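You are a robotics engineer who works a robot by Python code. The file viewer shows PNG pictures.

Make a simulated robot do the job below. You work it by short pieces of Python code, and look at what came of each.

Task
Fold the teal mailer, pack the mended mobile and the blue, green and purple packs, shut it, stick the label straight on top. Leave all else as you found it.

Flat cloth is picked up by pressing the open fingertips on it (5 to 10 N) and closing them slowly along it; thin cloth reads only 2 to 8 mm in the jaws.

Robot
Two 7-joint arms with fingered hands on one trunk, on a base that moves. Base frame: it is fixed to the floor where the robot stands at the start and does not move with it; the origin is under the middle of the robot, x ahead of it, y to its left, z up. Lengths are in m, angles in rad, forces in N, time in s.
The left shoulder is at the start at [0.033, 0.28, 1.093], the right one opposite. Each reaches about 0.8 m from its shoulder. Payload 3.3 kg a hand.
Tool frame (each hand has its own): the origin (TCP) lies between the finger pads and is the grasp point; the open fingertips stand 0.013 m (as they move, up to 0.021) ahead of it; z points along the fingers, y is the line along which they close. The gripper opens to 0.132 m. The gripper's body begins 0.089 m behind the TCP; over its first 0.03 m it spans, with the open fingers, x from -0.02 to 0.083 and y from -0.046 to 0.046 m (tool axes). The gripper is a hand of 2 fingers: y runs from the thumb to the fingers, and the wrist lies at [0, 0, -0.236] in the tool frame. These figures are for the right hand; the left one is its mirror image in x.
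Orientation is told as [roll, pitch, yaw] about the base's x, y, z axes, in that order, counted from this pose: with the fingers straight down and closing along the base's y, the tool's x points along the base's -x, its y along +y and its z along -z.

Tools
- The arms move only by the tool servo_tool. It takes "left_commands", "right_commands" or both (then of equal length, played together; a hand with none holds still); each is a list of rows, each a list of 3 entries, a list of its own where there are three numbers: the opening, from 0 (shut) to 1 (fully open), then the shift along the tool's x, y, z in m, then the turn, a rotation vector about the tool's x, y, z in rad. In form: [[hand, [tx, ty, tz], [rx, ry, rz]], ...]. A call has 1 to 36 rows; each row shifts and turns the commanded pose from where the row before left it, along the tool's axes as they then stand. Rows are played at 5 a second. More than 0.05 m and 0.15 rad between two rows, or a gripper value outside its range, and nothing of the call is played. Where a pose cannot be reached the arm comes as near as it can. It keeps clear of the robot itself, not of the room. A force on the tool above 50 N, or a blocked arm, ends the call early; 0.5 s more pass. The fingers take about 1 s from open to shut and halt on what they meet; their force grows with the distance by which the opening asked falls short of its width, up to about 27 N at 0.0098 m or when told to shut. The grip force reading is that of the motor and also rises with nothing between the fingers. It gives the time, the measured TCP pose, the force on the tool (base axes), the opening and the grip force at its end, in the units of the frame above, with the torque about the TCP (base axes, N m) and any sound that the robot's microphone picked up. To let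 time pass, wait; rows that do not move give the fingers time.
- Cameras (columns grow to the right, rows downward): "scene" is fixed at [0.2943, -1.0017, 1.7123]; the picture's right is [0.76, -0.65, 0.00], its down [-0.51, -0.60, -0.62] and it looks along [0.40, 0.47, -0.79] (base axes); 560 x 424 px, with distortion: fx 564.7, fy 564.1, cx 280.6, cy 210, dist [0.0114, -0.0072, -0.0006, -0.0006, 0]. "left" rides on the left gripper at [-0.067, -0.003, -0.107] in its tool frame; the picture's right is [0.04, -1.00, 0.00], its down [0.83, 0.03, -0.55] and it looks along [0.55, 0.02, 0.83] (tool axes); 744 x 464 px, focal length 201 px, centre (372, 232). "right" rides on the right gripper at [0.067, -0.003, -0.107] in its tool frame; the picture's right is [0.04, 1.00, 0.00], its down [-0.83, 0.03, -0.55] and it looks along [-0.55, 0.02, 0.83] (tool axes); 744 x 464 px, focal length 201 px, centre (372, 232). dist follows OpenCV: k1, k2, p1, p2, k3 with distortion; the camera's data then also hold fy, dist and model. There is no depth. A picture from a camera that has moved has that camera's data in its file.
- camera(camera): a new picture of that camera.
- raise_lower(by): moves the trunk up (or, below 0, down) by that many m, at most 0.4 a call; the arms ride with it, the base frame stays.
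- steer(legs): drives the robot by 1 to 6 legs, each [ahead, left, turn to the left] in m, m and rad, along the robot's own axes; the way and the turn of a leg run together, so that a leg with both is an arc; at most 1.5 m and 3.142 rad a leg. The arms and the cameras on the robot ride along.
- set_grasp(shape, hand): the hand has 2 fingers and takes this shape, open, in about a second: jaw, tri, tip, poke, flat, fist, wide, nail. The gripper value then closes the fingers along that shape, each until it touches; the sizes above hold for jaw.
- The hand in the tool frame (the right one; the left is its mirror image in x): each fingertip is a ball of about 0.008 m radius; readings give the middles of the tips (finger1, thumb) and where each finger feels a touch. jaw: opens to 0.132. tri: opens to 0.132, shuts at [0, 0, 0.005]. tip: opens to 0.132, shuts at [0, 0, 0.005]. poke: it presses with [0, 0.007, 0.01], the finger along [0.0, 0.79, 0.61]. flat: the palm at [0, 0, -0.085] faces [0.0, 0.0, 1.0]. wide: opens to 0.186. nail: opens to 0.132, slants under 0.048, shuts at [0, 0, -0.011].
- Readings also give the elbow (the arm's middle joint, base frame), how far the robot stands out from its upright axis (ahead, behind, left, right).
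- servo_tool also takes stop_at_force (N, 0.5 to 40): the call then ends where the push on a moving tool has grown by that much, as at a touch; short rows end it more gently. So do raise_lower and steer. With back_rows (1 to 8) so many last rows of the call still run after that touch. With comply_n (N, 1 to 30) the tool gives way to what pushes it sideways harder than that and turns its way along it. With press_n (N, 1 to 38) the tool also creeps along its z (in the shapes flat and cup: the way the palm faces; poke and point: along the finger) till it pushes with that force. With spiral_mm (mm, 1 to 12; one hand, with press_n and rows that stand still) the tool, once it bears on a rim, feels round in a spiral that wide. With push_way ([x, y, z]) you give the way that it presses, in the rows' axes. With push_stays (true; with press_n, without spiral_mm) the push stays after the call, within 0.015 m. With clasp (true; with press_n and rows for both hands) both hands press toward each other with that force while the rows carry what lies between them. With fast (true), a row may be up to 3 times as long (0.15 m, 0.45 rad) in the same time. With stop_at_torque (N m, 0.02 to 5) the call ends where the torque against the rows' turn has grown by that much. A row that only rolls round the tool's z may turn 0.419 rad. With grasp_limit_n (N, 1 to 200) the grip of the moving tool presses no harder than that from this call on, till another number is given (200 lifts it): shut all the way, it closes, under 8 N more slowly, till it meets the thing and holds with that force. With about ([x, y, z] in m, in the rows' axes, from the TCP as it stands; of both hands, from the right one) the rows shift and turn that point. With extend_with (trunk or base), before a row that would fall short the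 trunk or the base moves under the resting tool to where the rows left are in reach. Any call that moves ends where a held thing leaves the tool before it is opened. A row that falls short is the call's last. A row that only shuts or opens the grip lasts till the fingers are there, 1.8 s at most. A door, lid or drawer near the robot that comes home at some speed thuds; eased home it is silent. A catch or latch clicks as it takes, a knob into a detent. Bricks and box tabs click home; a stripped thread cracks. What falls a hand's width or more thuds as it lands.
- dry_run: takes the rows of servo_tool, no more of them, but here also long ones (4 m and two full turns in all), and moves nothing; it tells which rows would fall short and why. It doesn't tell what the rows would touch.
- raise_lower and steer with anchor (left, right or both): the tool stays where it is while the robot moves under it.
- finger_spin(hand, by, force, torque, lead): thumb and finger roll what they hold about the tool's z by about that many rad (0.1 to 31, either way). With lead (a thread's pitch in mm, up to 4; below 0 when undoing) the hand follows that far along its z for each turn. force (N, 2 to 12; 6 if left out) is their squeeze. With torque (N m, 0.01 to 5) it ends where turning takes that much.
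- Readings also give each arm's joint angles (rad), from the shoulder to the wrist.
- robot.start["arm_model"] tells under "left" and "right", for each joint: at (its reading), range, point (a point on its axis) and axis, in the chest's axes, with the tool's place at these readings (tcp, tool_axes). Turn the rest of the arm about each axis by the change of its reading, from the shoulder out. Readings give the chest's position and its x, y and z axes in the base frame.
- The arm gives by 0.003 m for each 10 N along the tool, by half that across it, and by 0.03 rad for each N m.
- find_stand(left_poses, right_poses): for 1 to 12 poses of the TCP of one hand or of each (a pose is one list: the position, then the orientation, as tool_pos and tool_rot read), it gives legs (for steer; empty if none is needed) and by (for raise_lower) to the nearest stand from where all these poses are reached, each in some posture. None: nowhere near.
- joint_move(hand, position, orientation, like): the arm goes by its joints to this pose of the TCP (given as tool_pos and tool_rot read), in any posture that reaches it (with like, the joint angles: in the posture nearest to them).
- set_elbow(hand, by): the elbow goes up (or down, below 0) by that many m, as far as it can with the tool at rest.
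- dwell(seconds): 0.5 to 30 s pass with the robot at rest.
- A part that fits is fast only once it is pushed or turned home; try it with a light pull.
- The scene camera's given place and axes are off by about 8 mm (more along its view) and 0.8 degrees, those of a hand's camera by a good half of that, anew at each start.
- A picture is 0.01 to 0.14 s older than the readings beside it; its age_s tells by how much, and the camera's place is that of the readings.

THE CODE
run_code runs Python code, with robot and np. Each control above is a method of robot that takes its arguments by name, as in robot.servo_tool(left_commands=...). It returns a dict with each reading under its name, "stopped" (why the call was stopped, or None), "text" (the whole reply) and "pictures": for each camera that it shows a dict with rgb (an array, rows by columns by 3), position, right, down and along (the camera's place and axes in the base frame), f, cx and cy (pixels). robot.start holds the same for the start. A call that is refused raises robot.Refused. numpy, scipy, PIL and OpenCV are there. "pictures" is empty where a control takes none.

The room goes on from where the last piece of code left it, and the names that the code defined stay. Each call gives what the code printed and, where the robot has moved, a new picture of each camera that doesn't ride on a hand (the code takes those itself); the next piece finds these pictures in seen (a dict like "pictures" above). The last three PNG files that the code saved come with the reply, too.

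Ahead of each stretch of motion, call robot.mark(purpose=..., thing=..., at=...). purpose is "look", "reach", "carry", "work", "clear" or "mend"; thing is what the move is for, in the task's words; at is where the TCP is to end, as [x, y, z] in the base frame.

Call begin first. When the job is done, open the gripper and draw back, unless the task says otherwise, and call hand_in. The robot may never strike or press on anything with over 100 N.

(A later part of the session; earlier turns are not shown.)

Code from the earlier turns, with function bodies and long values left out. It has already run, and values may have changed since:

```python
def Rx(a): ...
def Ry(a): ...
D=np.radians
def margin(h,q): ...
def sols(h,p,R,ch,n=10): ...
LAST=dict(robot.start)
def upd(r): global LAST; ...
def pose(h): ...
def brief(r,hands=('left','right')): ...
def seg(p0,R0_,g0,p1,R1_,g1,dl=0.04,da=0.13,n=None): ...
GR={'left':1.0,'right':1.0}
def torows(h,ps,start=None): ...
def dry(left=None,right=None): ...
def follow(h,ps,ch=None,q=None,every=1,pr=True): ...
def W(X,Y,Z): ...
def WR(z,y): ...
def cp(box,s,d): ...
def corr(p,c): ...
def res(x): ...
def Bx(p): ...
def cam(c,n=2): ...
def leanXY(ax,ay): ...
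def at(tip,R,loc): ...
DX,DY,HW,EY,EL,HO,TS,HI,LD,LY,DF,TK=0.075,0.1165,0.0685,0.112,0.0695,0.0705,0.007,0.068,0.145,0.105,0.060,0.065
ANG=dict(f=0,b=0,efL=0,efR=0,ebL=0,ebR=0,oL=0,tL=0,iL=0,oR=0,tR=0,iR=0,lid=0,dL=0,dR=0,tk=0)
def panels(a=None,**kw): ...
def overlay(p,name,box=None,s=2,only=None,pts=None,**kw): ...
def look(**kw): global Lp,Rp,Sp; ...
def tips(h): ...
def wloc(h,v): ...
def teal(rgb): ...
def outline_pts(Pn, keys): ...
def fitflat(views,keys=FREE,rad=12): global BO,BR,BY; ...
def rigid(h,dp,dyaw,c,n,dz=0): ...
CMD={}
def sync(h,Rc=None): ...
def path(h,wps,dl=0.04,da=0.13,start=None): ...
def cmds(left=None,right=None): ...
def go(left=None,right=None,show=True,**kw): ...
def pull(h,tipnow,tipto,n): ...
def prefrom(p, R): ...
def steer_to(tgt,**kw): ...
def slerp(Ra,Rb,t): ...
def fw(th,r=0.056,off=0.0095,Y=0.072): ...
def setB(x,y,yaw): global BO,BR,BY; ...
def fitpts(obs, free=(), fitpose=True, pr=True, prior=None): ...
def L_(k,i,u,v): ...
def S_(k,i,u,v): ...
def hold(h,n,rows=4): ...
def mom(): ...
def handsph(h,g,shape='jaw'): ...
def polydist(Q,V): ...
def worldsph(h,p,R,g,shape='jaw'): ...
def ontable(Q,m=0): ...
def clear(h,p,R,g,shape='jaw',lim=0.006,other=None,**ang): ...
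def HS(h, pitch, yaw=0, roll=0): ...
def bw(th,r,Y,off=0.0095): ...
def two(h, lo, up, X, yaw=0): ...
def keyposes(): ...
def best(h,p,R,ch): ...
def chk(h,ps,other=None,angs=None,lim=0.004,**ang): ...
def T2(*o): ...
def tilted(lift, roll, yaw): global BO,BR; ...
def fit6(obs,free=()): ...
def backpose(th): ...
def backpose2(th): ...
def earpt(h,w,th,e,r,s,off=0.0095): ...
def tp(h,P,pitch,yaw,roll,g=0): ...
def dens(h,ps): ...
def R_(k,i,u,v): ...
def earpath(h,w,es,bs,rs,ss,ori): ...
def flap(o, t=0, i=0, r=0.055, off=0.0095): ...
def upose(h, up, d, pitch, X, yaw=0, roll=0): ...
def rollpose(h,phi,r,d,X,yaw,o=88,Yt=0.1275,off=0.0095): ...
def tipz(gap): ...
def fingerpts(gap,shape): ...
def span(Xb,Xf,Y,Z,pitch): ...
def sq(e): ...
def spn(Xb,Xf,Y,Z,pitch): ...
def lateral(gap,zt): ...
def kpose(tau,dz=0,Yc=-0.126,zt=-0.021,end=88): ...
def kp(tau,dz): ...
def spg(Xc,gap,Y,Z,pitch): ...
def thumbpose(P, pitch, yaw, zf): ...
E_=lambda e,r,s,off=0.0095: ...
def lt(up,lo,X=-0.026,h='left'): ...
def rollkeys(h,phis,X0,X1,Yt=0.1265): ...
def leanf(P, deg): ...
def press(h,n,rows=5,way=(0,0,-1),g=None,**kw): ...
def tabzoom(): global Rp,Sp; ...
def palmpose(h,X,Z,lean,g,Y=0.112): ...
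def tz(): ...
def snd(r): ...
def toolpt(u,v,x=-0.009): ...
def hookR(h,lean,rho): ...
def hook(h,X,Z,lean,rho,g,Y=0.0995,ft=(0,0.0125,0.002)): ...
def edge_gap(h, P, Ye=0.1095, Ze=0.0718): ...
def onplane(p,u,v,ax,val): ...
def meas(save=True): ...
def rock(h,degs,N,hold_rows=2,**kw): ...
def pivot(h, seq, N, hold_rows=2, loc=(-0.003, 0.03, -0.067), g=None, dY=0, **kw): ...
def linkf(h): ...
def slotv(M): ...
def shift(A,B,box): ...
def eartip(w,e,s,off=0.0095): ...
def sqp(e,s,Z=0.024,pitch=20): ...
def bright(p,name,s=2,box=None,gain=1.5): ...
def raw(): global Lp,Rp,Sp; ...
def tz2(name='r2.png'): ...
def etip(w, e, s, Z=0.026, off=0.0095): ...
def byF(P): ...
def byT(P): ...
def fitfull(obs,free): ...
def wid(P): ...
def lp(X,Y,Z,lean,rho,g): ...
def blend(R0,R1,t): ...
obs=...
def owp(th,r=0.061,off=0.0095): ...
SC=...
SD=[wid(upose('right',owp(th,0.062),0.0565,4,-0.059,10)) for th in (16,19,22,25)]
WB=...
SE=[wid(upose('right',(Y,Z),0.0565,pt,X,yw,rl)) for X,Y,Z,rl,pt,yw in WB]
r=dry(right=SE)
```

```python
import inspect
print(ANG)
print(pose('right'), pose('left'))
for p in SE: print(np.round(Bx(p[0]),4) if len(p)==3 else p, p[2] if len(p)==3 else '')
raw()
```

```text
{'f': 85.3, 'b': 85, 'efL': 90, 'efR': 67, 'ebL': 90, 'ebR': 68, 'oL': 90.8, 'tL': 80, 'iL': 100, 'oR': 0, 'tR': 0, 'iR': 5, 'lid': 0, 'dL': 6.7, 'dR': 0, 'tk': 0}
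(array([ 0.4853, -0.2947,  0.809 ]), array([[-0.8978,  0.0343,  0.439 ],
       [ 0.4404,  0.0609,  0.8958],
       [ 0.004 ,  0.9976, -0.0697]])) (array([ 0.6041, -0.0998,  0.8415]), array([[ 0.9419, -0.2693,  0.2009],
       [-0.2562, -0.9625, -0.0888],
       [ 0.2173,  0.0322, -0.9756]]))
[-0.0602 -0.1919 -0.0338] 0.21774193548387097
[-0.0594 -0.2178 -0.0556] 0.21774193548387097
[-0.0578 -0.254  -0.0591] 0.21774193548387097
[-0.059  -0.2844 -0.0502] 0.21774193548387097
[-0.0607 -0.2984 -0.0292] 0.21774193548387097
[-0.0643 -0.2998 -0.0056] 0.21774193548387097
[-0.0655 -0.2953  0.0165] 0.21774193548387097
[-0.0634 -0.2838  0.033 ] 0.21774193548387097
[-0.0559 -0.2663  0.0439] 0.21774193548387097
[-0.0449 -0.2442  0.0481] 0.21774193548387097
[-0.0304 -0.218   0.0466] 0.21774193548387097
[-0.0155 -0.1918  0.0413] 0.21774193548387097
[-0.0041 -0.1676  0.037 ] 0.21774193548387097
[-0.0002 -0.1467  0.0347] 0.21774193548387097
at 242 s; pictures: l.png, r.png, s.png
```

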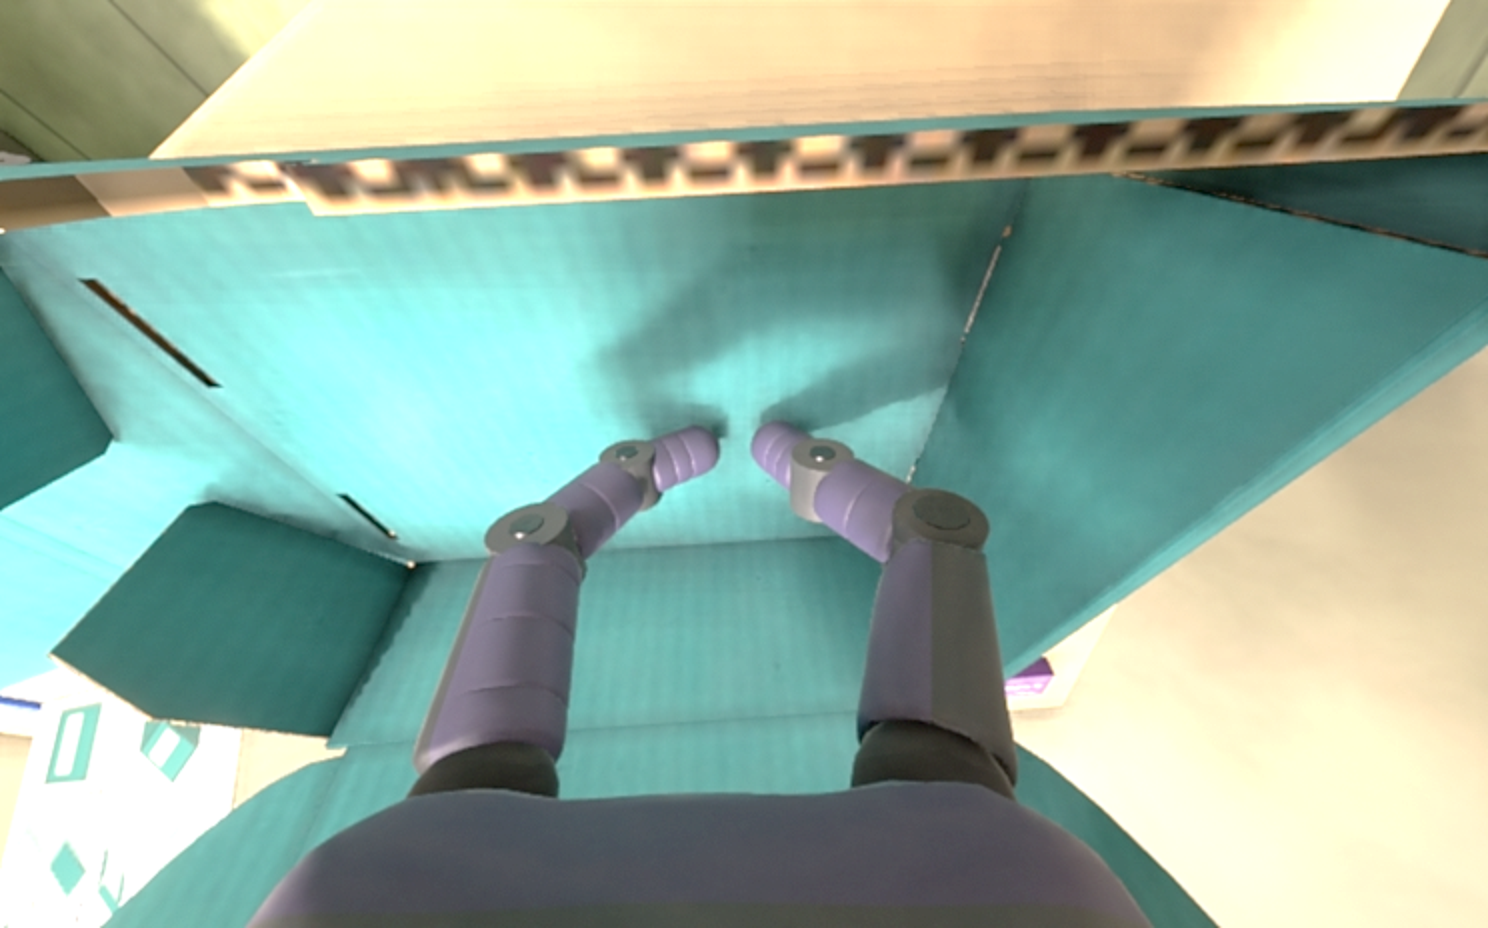

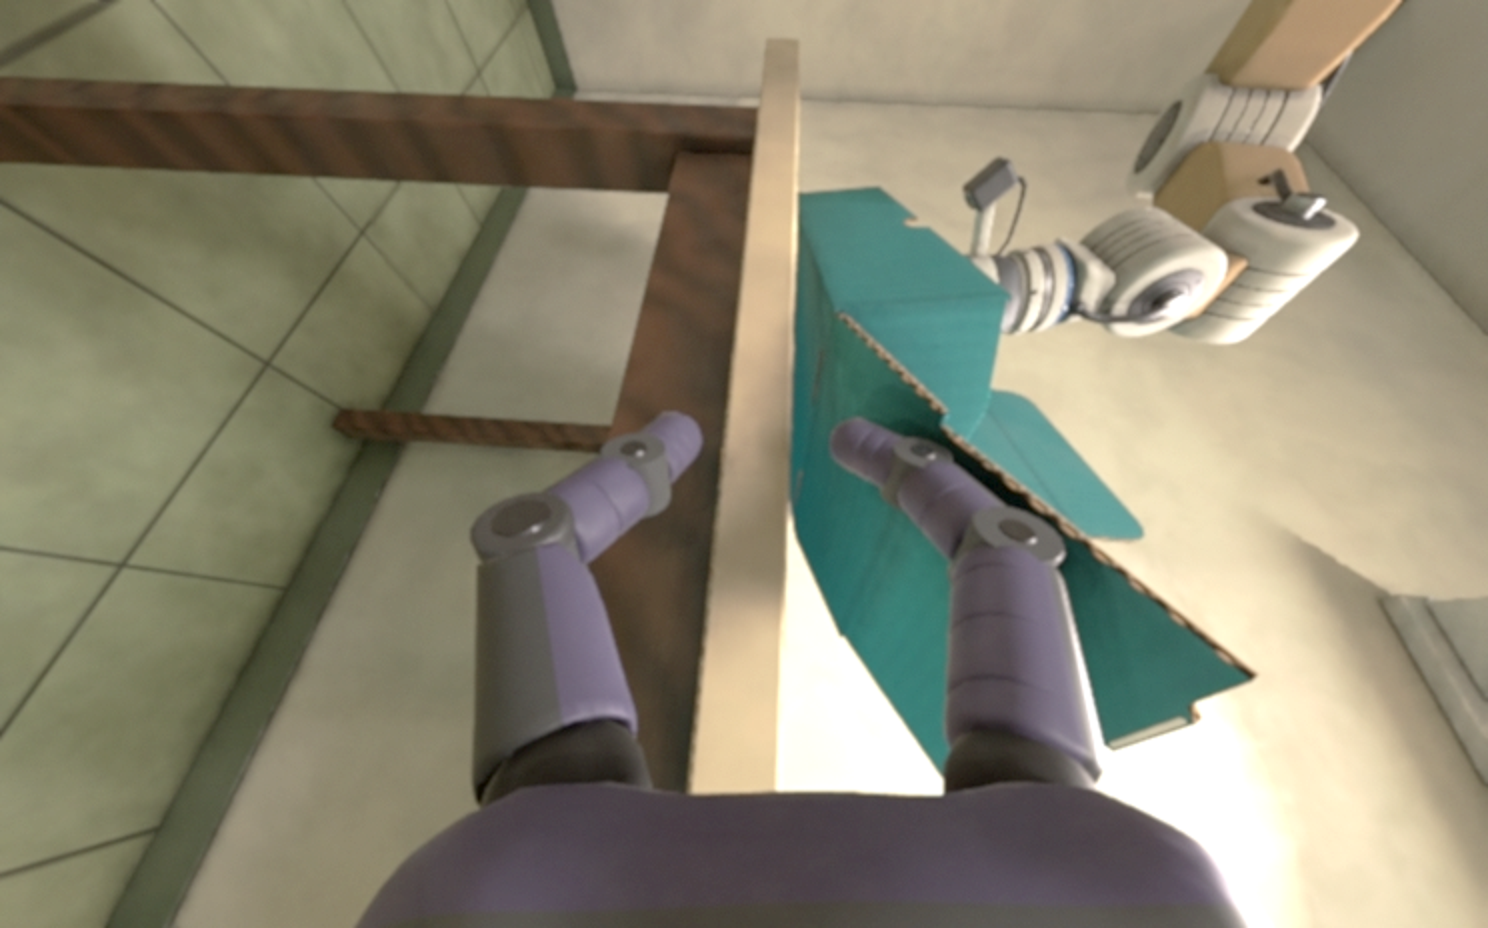

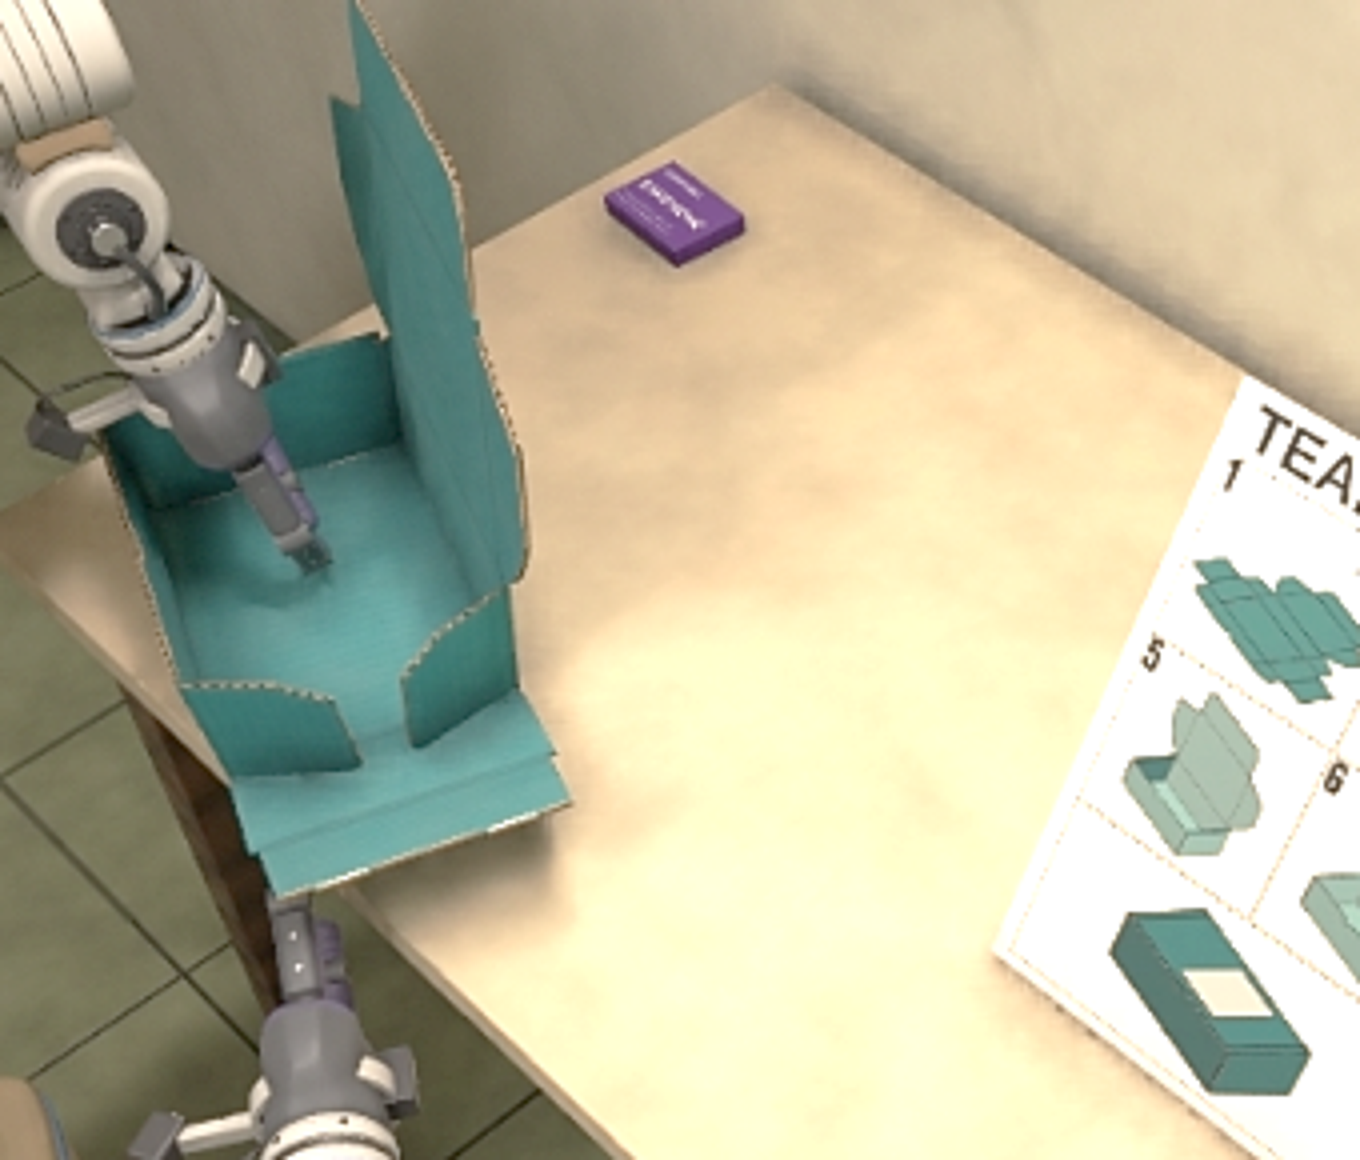

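```python
robot.mark(purpose="mend",thing="teal mailer: right ears",at=list(map(float,SE[-1][0])))
ps=dens('right',SE); print(len(ps))
chk('right',ps[3:],other=[(*pose('left'),GR['left'])])
r=go(right=ps)
look()
```

```text
15
   right 11 efR:Ttip-1 ebR:Ftip0
t 242.4 stopped: stopped in row 1 (left hand): the held thing left the tool; the commanded pose is now the measured one
  right [0.4857, -0.2948, 0.809] [1.501, 0.006, -0.456] F [-1.1, -2.3, -3.4] gap 0.04 g 0.0 q [ 0.47  0.53 -0.92  1.23 -0.65  0.69  0.28]
  > left_touch: [[-0.0054, 0.0138, 0.0128], [-0.0052, -0.0194, 0.0138]]
  > right_touch: [[0.001, 0.05, -0.0073], -]
  > right joints allow a turn about the tool's z of: [3.316, -4.538]
  > stopped in row 1 (left hand): the held thing left the tool; the commanded pose is now the measured one
  err right [-0.0678 -0.0212 -0.0478] 1.556 tips [array([-0.0578, -0.1785,  0.0148]), array([-0.0595, -0.1832, -0.0423])]
at 242 s; pictures: scene, l.png, r.png, s.png
```

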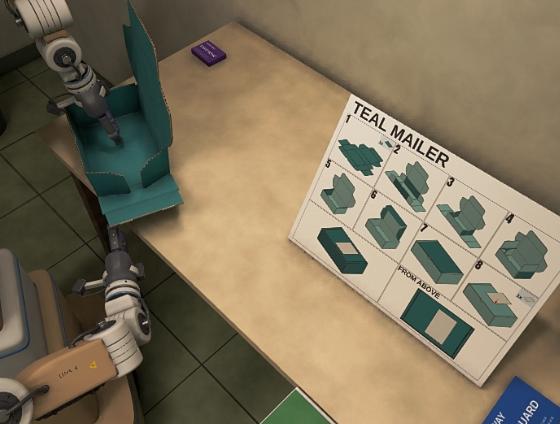

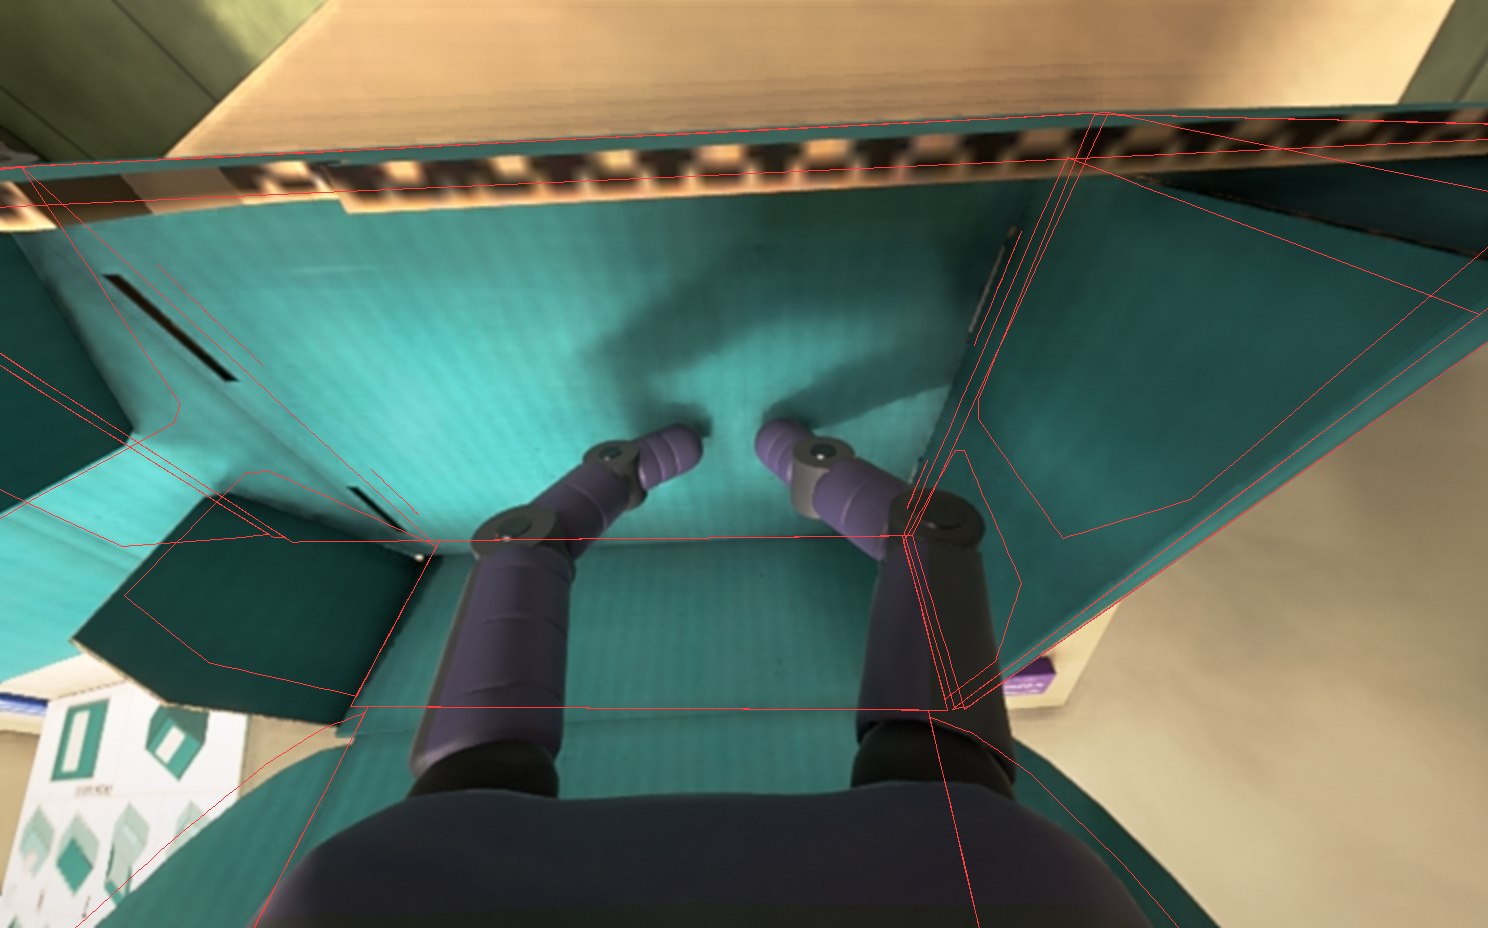

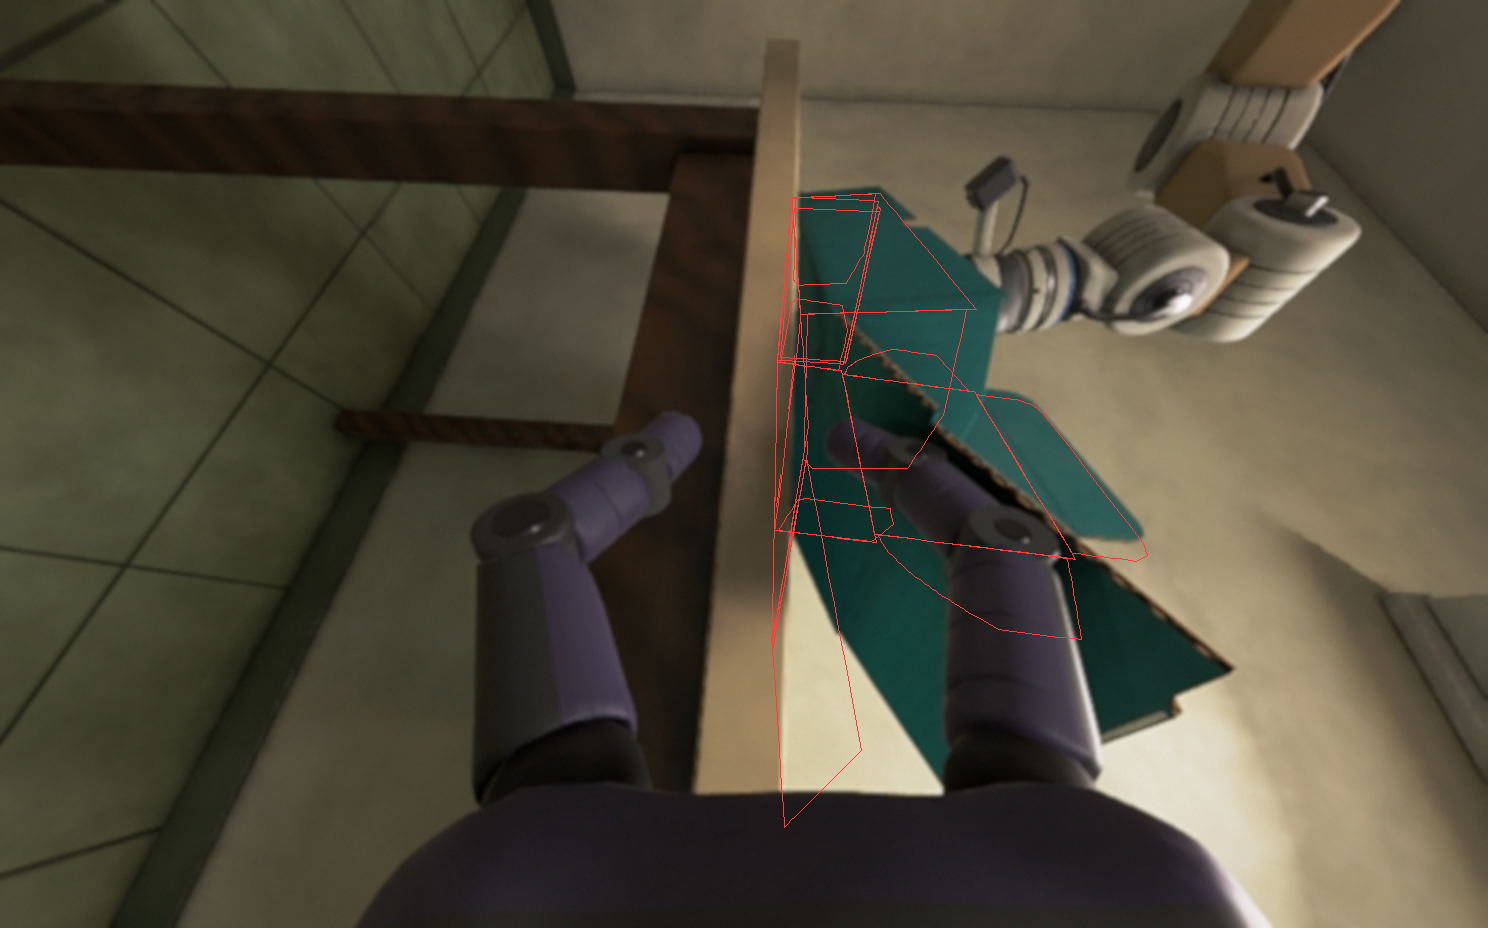

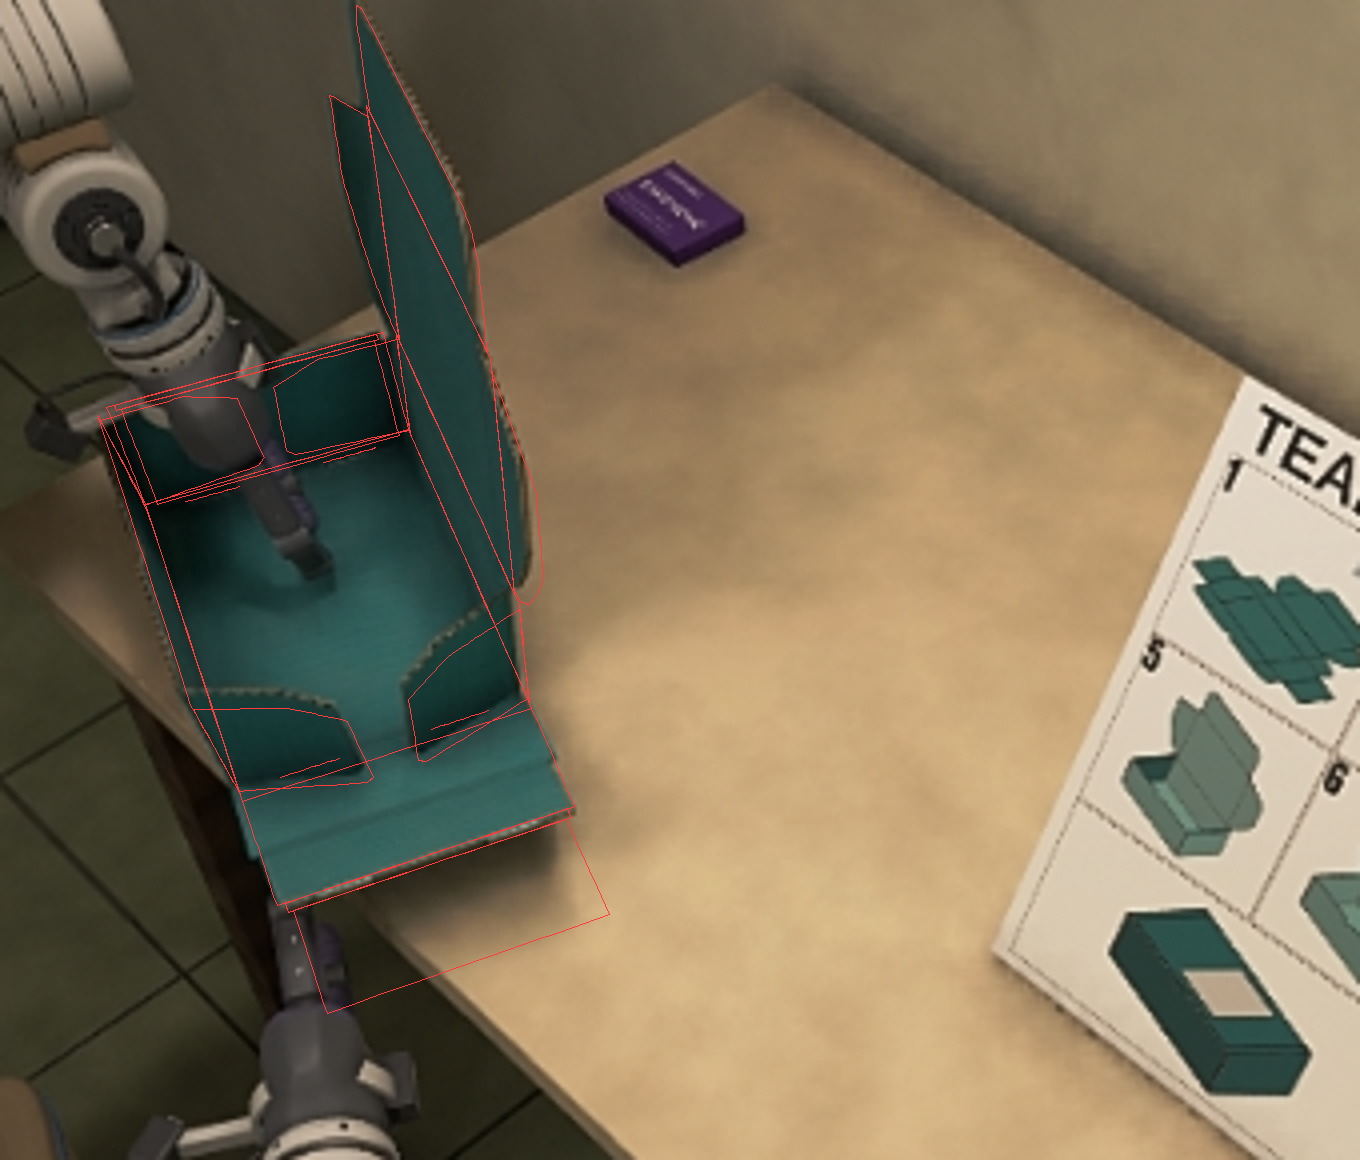

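```python
print(LAST['text'])
print(tips('left'),CMD['left'][0],pose('left')[0],GR)
```

```text
t: 242.4
left_tool_pos: [0.6051, -0.0984, 0.8411]
left_tool_rot: [0.032, 0.218, 2.876]
left_force: [-0.3, 4.5, 17.4]
left_still pressing with: 16
left_torque: [0.22, -0.01, 0.01]
left_finger_gap: 0.0204
left_grasp_force: 0.1
left_shape: jaw
left_fingertips: [[0.0007, 0.0156, 0.0041], [0.0004, -0.0175, 0.0038]]
left_touch: [[-0.0054, 0.0138, 0.0128], [-0.0052, -0.0194, 0.0138]]
left_joint angles: [1.695, 0.353, -1.951, 1.758, -1.15, -0.187, 1.422]
left_elbow: [0.5492, 0.1169, 1.214]
right_tool_pos: [0.4857, -0.2948, 0.809]
right_tool_rot: [1.501, 0.006, -0.456]
right_force: [-1.1, -2.3, -3.4]
right_torque: [0.16, -0.04, 0.0]
right_finger_gap: 0.04
right_grasp_force: 0.0
right_shape: wide
right_fingertips: [[-0.0003, 0.0284, 0.0055], [0.0002, -0.029, 0.0046]]
right_touch: [[0.001, 0.05, -0.0073], -]
right_joint angles: [0.469, 0.534, -0.925, 1.229, -0.649, 0.689, 0.281]
right_elbow: [0.1686, -0.5676, 0.9659]
right joints allow a turn about the tool's z of: [3.316, -4.538]
trunk travel left (down, up): [-0.477, 0.284]
robot x, y, heading: [0.1472, -0.13, -0.306]
stands out: [0.439, 0.309, 0.419, 0.486]
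chest position: [0.155, -0.1341, 1.1951]
chest axes: [[0.9531, -0.3013, -0.0279], [0.3014, 0.9535, 0.0009], [0.0263, -0.0093, 0.9996]]
stopped in row 1 (left hand): the held thing left the tool; the commanded pose is now the measured one
[array([0.0026, 0.0203, 0.0156]), array([0.002 , 0.0534, 0.0148])] [ 0.6045 -0.0992  0.8319] [ 0.6051 -0.0984  0.8411] {'left': 0.15, 'right': 0.21774193548387097}
at 242 s; pictures: none, as the robot has not moved
```

```python
ps=dens('right',SE); print(len(ps))
r=go(right=ps)
print(r['left_force'],r['left_touch'],tips('left'))
look()
```

```text
15
t 245.9 stopped: None
  right [0.553, -0.2735, 0.857] [-0.002, 1.219, -1.854] F [-0.8, 0.1, 0.0] gap 0.0401 g 0.1 q [ 0.82  0.31 -0.75  1.02 -1.19  0.31  1.8 ]
  > left_touch: [-, [-0.0048, -0.0199, 0.0157]]
  > right joints allow a turn about the tool's z of: [1.396, -6.109]
  err right [-0.0005  0.0001  0.0002] 0.003 tips [array([ 0.0279, -0.1413,  0.032 ]), array([-0.0298, -0.1423,  0.0335])]
[-1.3, 2.9, 16.8] [None, [-0.0048, -0.0199, 0.0157]] [array([0.0029, 0.0161, 0.0127]), array([0.0027, 0.0516, 0.0119])]
at 246 s; pictures: scene, l.png, r.png, s.png
```

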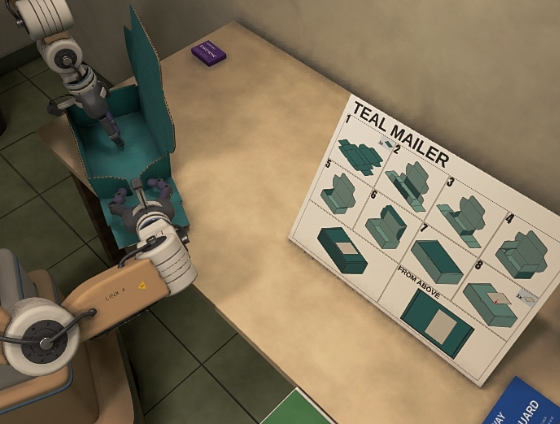

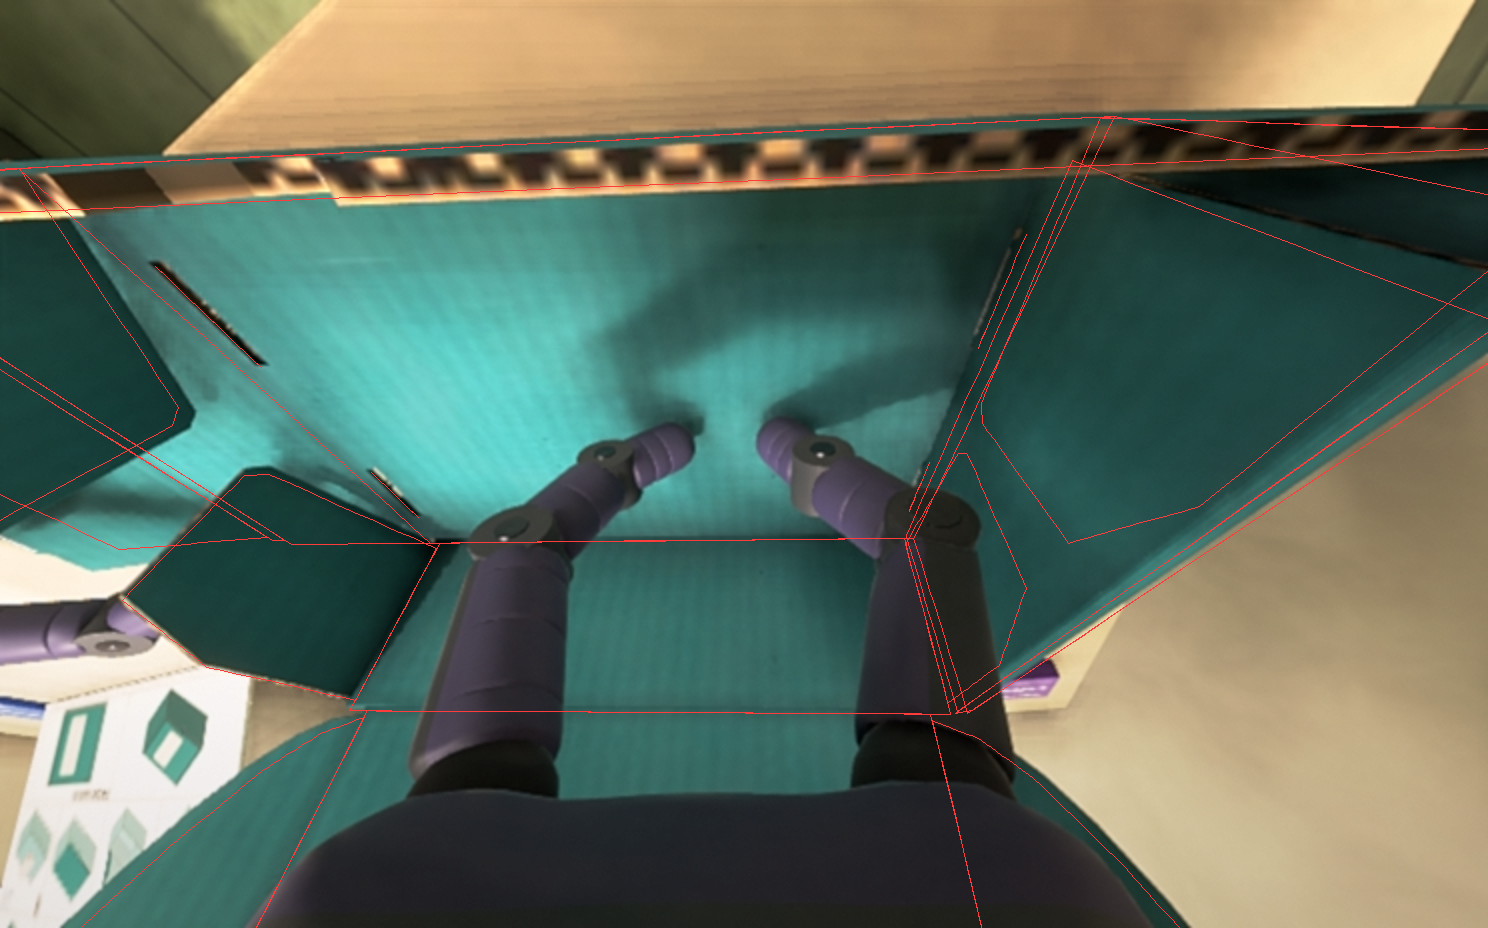

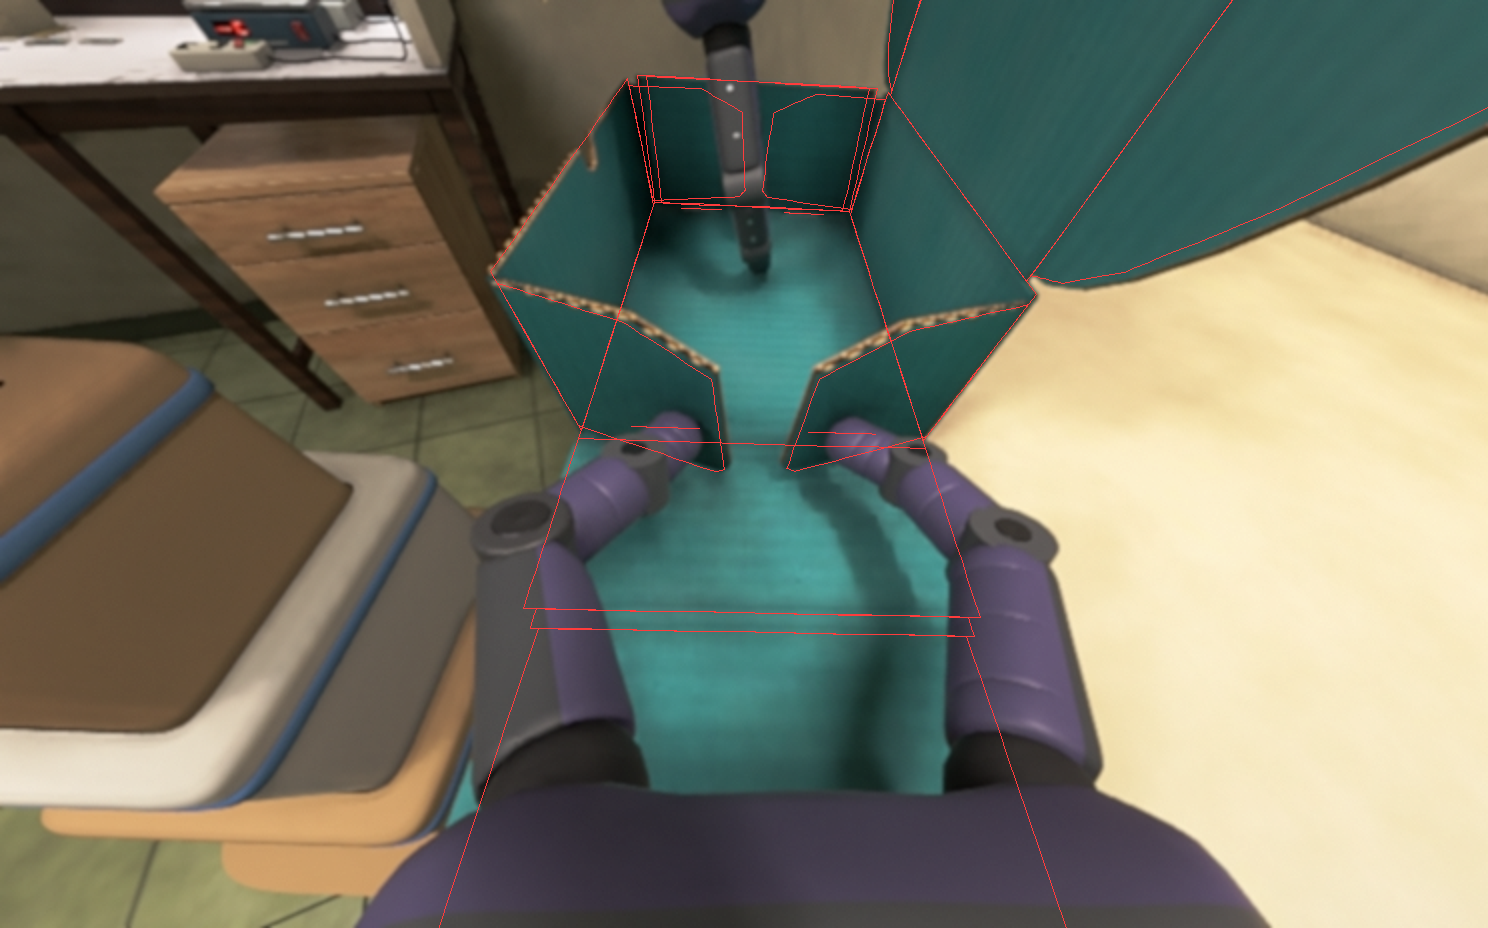

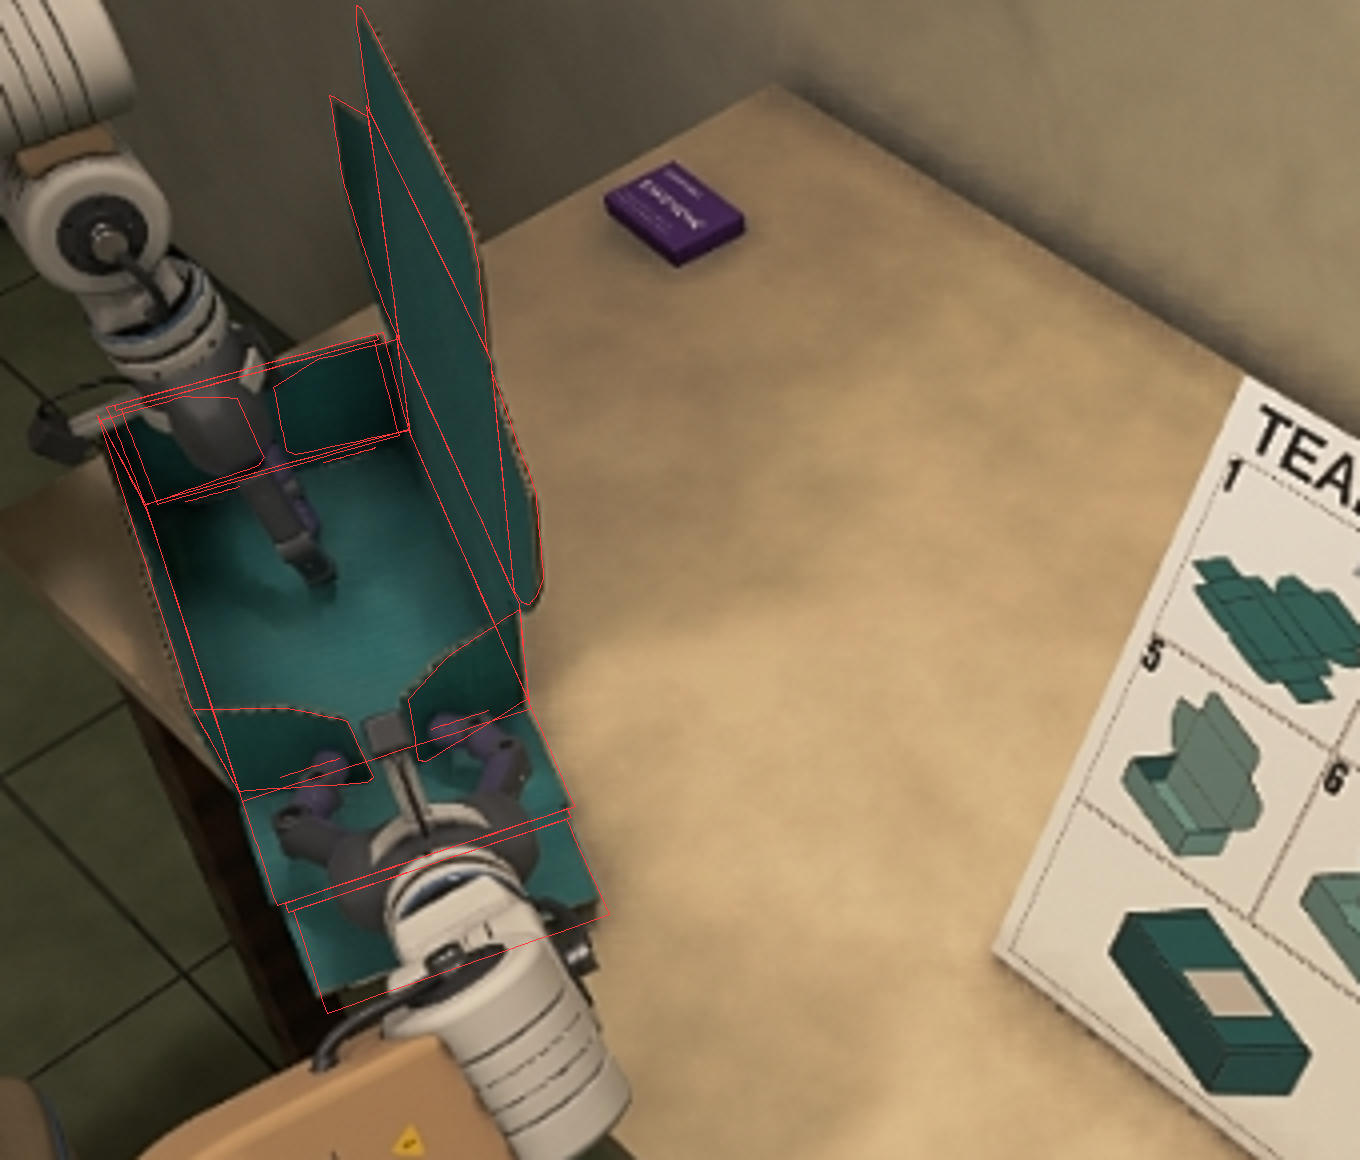

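```python
def ear_angle(ball,sgn):
    # ear angle at which the ear touches this ball (box frame), wall at 85 deg
    best=None
    for e in np.arange(60,170,0.25):
        w=D(85); u=np.array([sgn*np.cos(w),0,np.sin(w)]); n=np.array([-sgn*np.sin(w),0,np.cos(w)])
        v=np.array([0,-1,0.])*np.cos(D(e))+n*np.sin(D(e)); m=np.array([0,-1,0.])*np.sin(D(e))-n*np.cos(D(e))
        d=np.array(ball)-np.array([sgn*DX,-EY,0])
        if d@m>=0.010: return e,round(float(d@v),4)
for X,Y in [(0.029,-0.10),(0.031,-0.08),(0.033,-0.074),(0.034,-0.07),(0.035,-0.066),(0.036,-0.062)]:
    print(X,Y,ear_angle([X,Y,0.03],1))
P1=wid(spn(0.029,-0.029,-0.11,0.03,20)); P2=wid(spn(0.033,-0.033,-0.08,0.03,20)); P3=wid(spn(0.034,-0.034,-0.064,0.03,20))
print(P1[2],P2[2],P3[2],GR)
chk('right',[P1,P2,P3],other=[(*pose('left'),GR['left'])],angs=[dict(efR=100,ebR=100),dict(efR=133,ebR=133),dict(efR=146,ebR=146)])
robot.mark(purpose="work",thing="teal mailer: right ears",at=list(map(float,P3[0])))
r=go(right=path('right',[P1+(2,),P2+(2,)]))
r=go(right=path('right',[P3+(4,)]),stop_at_force=4)
print(r['right_touch'],[ear_angle(t,s) for t,s in zip(tips('right'),(1,-1))])
look(efR=140,ebR=140)
```

```text
0.029 -0.1 (np.float64(115.5), 0.0489)
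0.031 -0.08 (np.float64(135.0), 0.0555)
0.033 -0.074 (np.float64(140.5), 0.0576)
0.034 -0.07 (np.float64(143.75), 0.0596)
0.035 -0.066 (np.float64(146.5), 0.0618)
0.036 -0.062 (np.float64(149.25), 0.0642)
0.16024973985431845 0.19077349982656958 0.19840443981963235 {'left': 0.15, 'right': 0.21774193548387097}
   right 0 efR:Ttip-2 ebR:Ftip-2
   right 1 efR:Ttip3 ebR:Ftip3
t 247.2 stopped: None
  right [0.5709, -0.2137, 0.8547] [0.005, 1.215, -1.842] F [-0.2, -1.2, 1.1] gap 0.0355 g 0.0 q [ 0.83  0.17 -0.79  0.96 -1.11  0.24  1.81]
  > left_touch: [-, [-0.0046, -0.0194, 0.0138]]
  > right_touch: [[0.0054, 0.0301, 0.0088], [0.0048, -0.028, 0.0144]]
  > right joints allow a turn about the tool's z of: [1.571, -6.109]
  err right [0.     0.0004 0.0009] 0.008 tips [array([ 0.0236, -0.0808,  0.0308]), array([-0.0249, -0.0802,  0.0307])]
t 248.6 stopped: None
  right [0.5756, -0.2013, 0.8548] [0.005, 1.217, -1.845] F [0.3, -0.3, -0.6] gap 0.0375 g 0.1 q [ 0.83  0.14 -0.79  0.94 -1.09  0.22  1.82]
  > left_touch: [-, [-0.0049, -0.0197, 0.0145]]
  > right_touch: [[0.0007, 0.0481, -0.0057], [0.0053, -0.0331, 0.0088]]
  > right joints allow a turn about the tool's z of: [1.745, -6.109]
  err right [ 0.0003 -0.0026  0.001 ] 0.005 tips [array([ 0.0276, -0.0669,  0.0307]), array([-0.026 , -0.0676,  0.0314])]
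[[0.0007, 0.0481, -0.0057], [0.0053, -0.0331, 0.0088]] [(np.float64(140.75), 0.0665), (np.float64(139.25), 0.0673)]
at 249 s; pictures: scene, l.png, r.png, s.png
```

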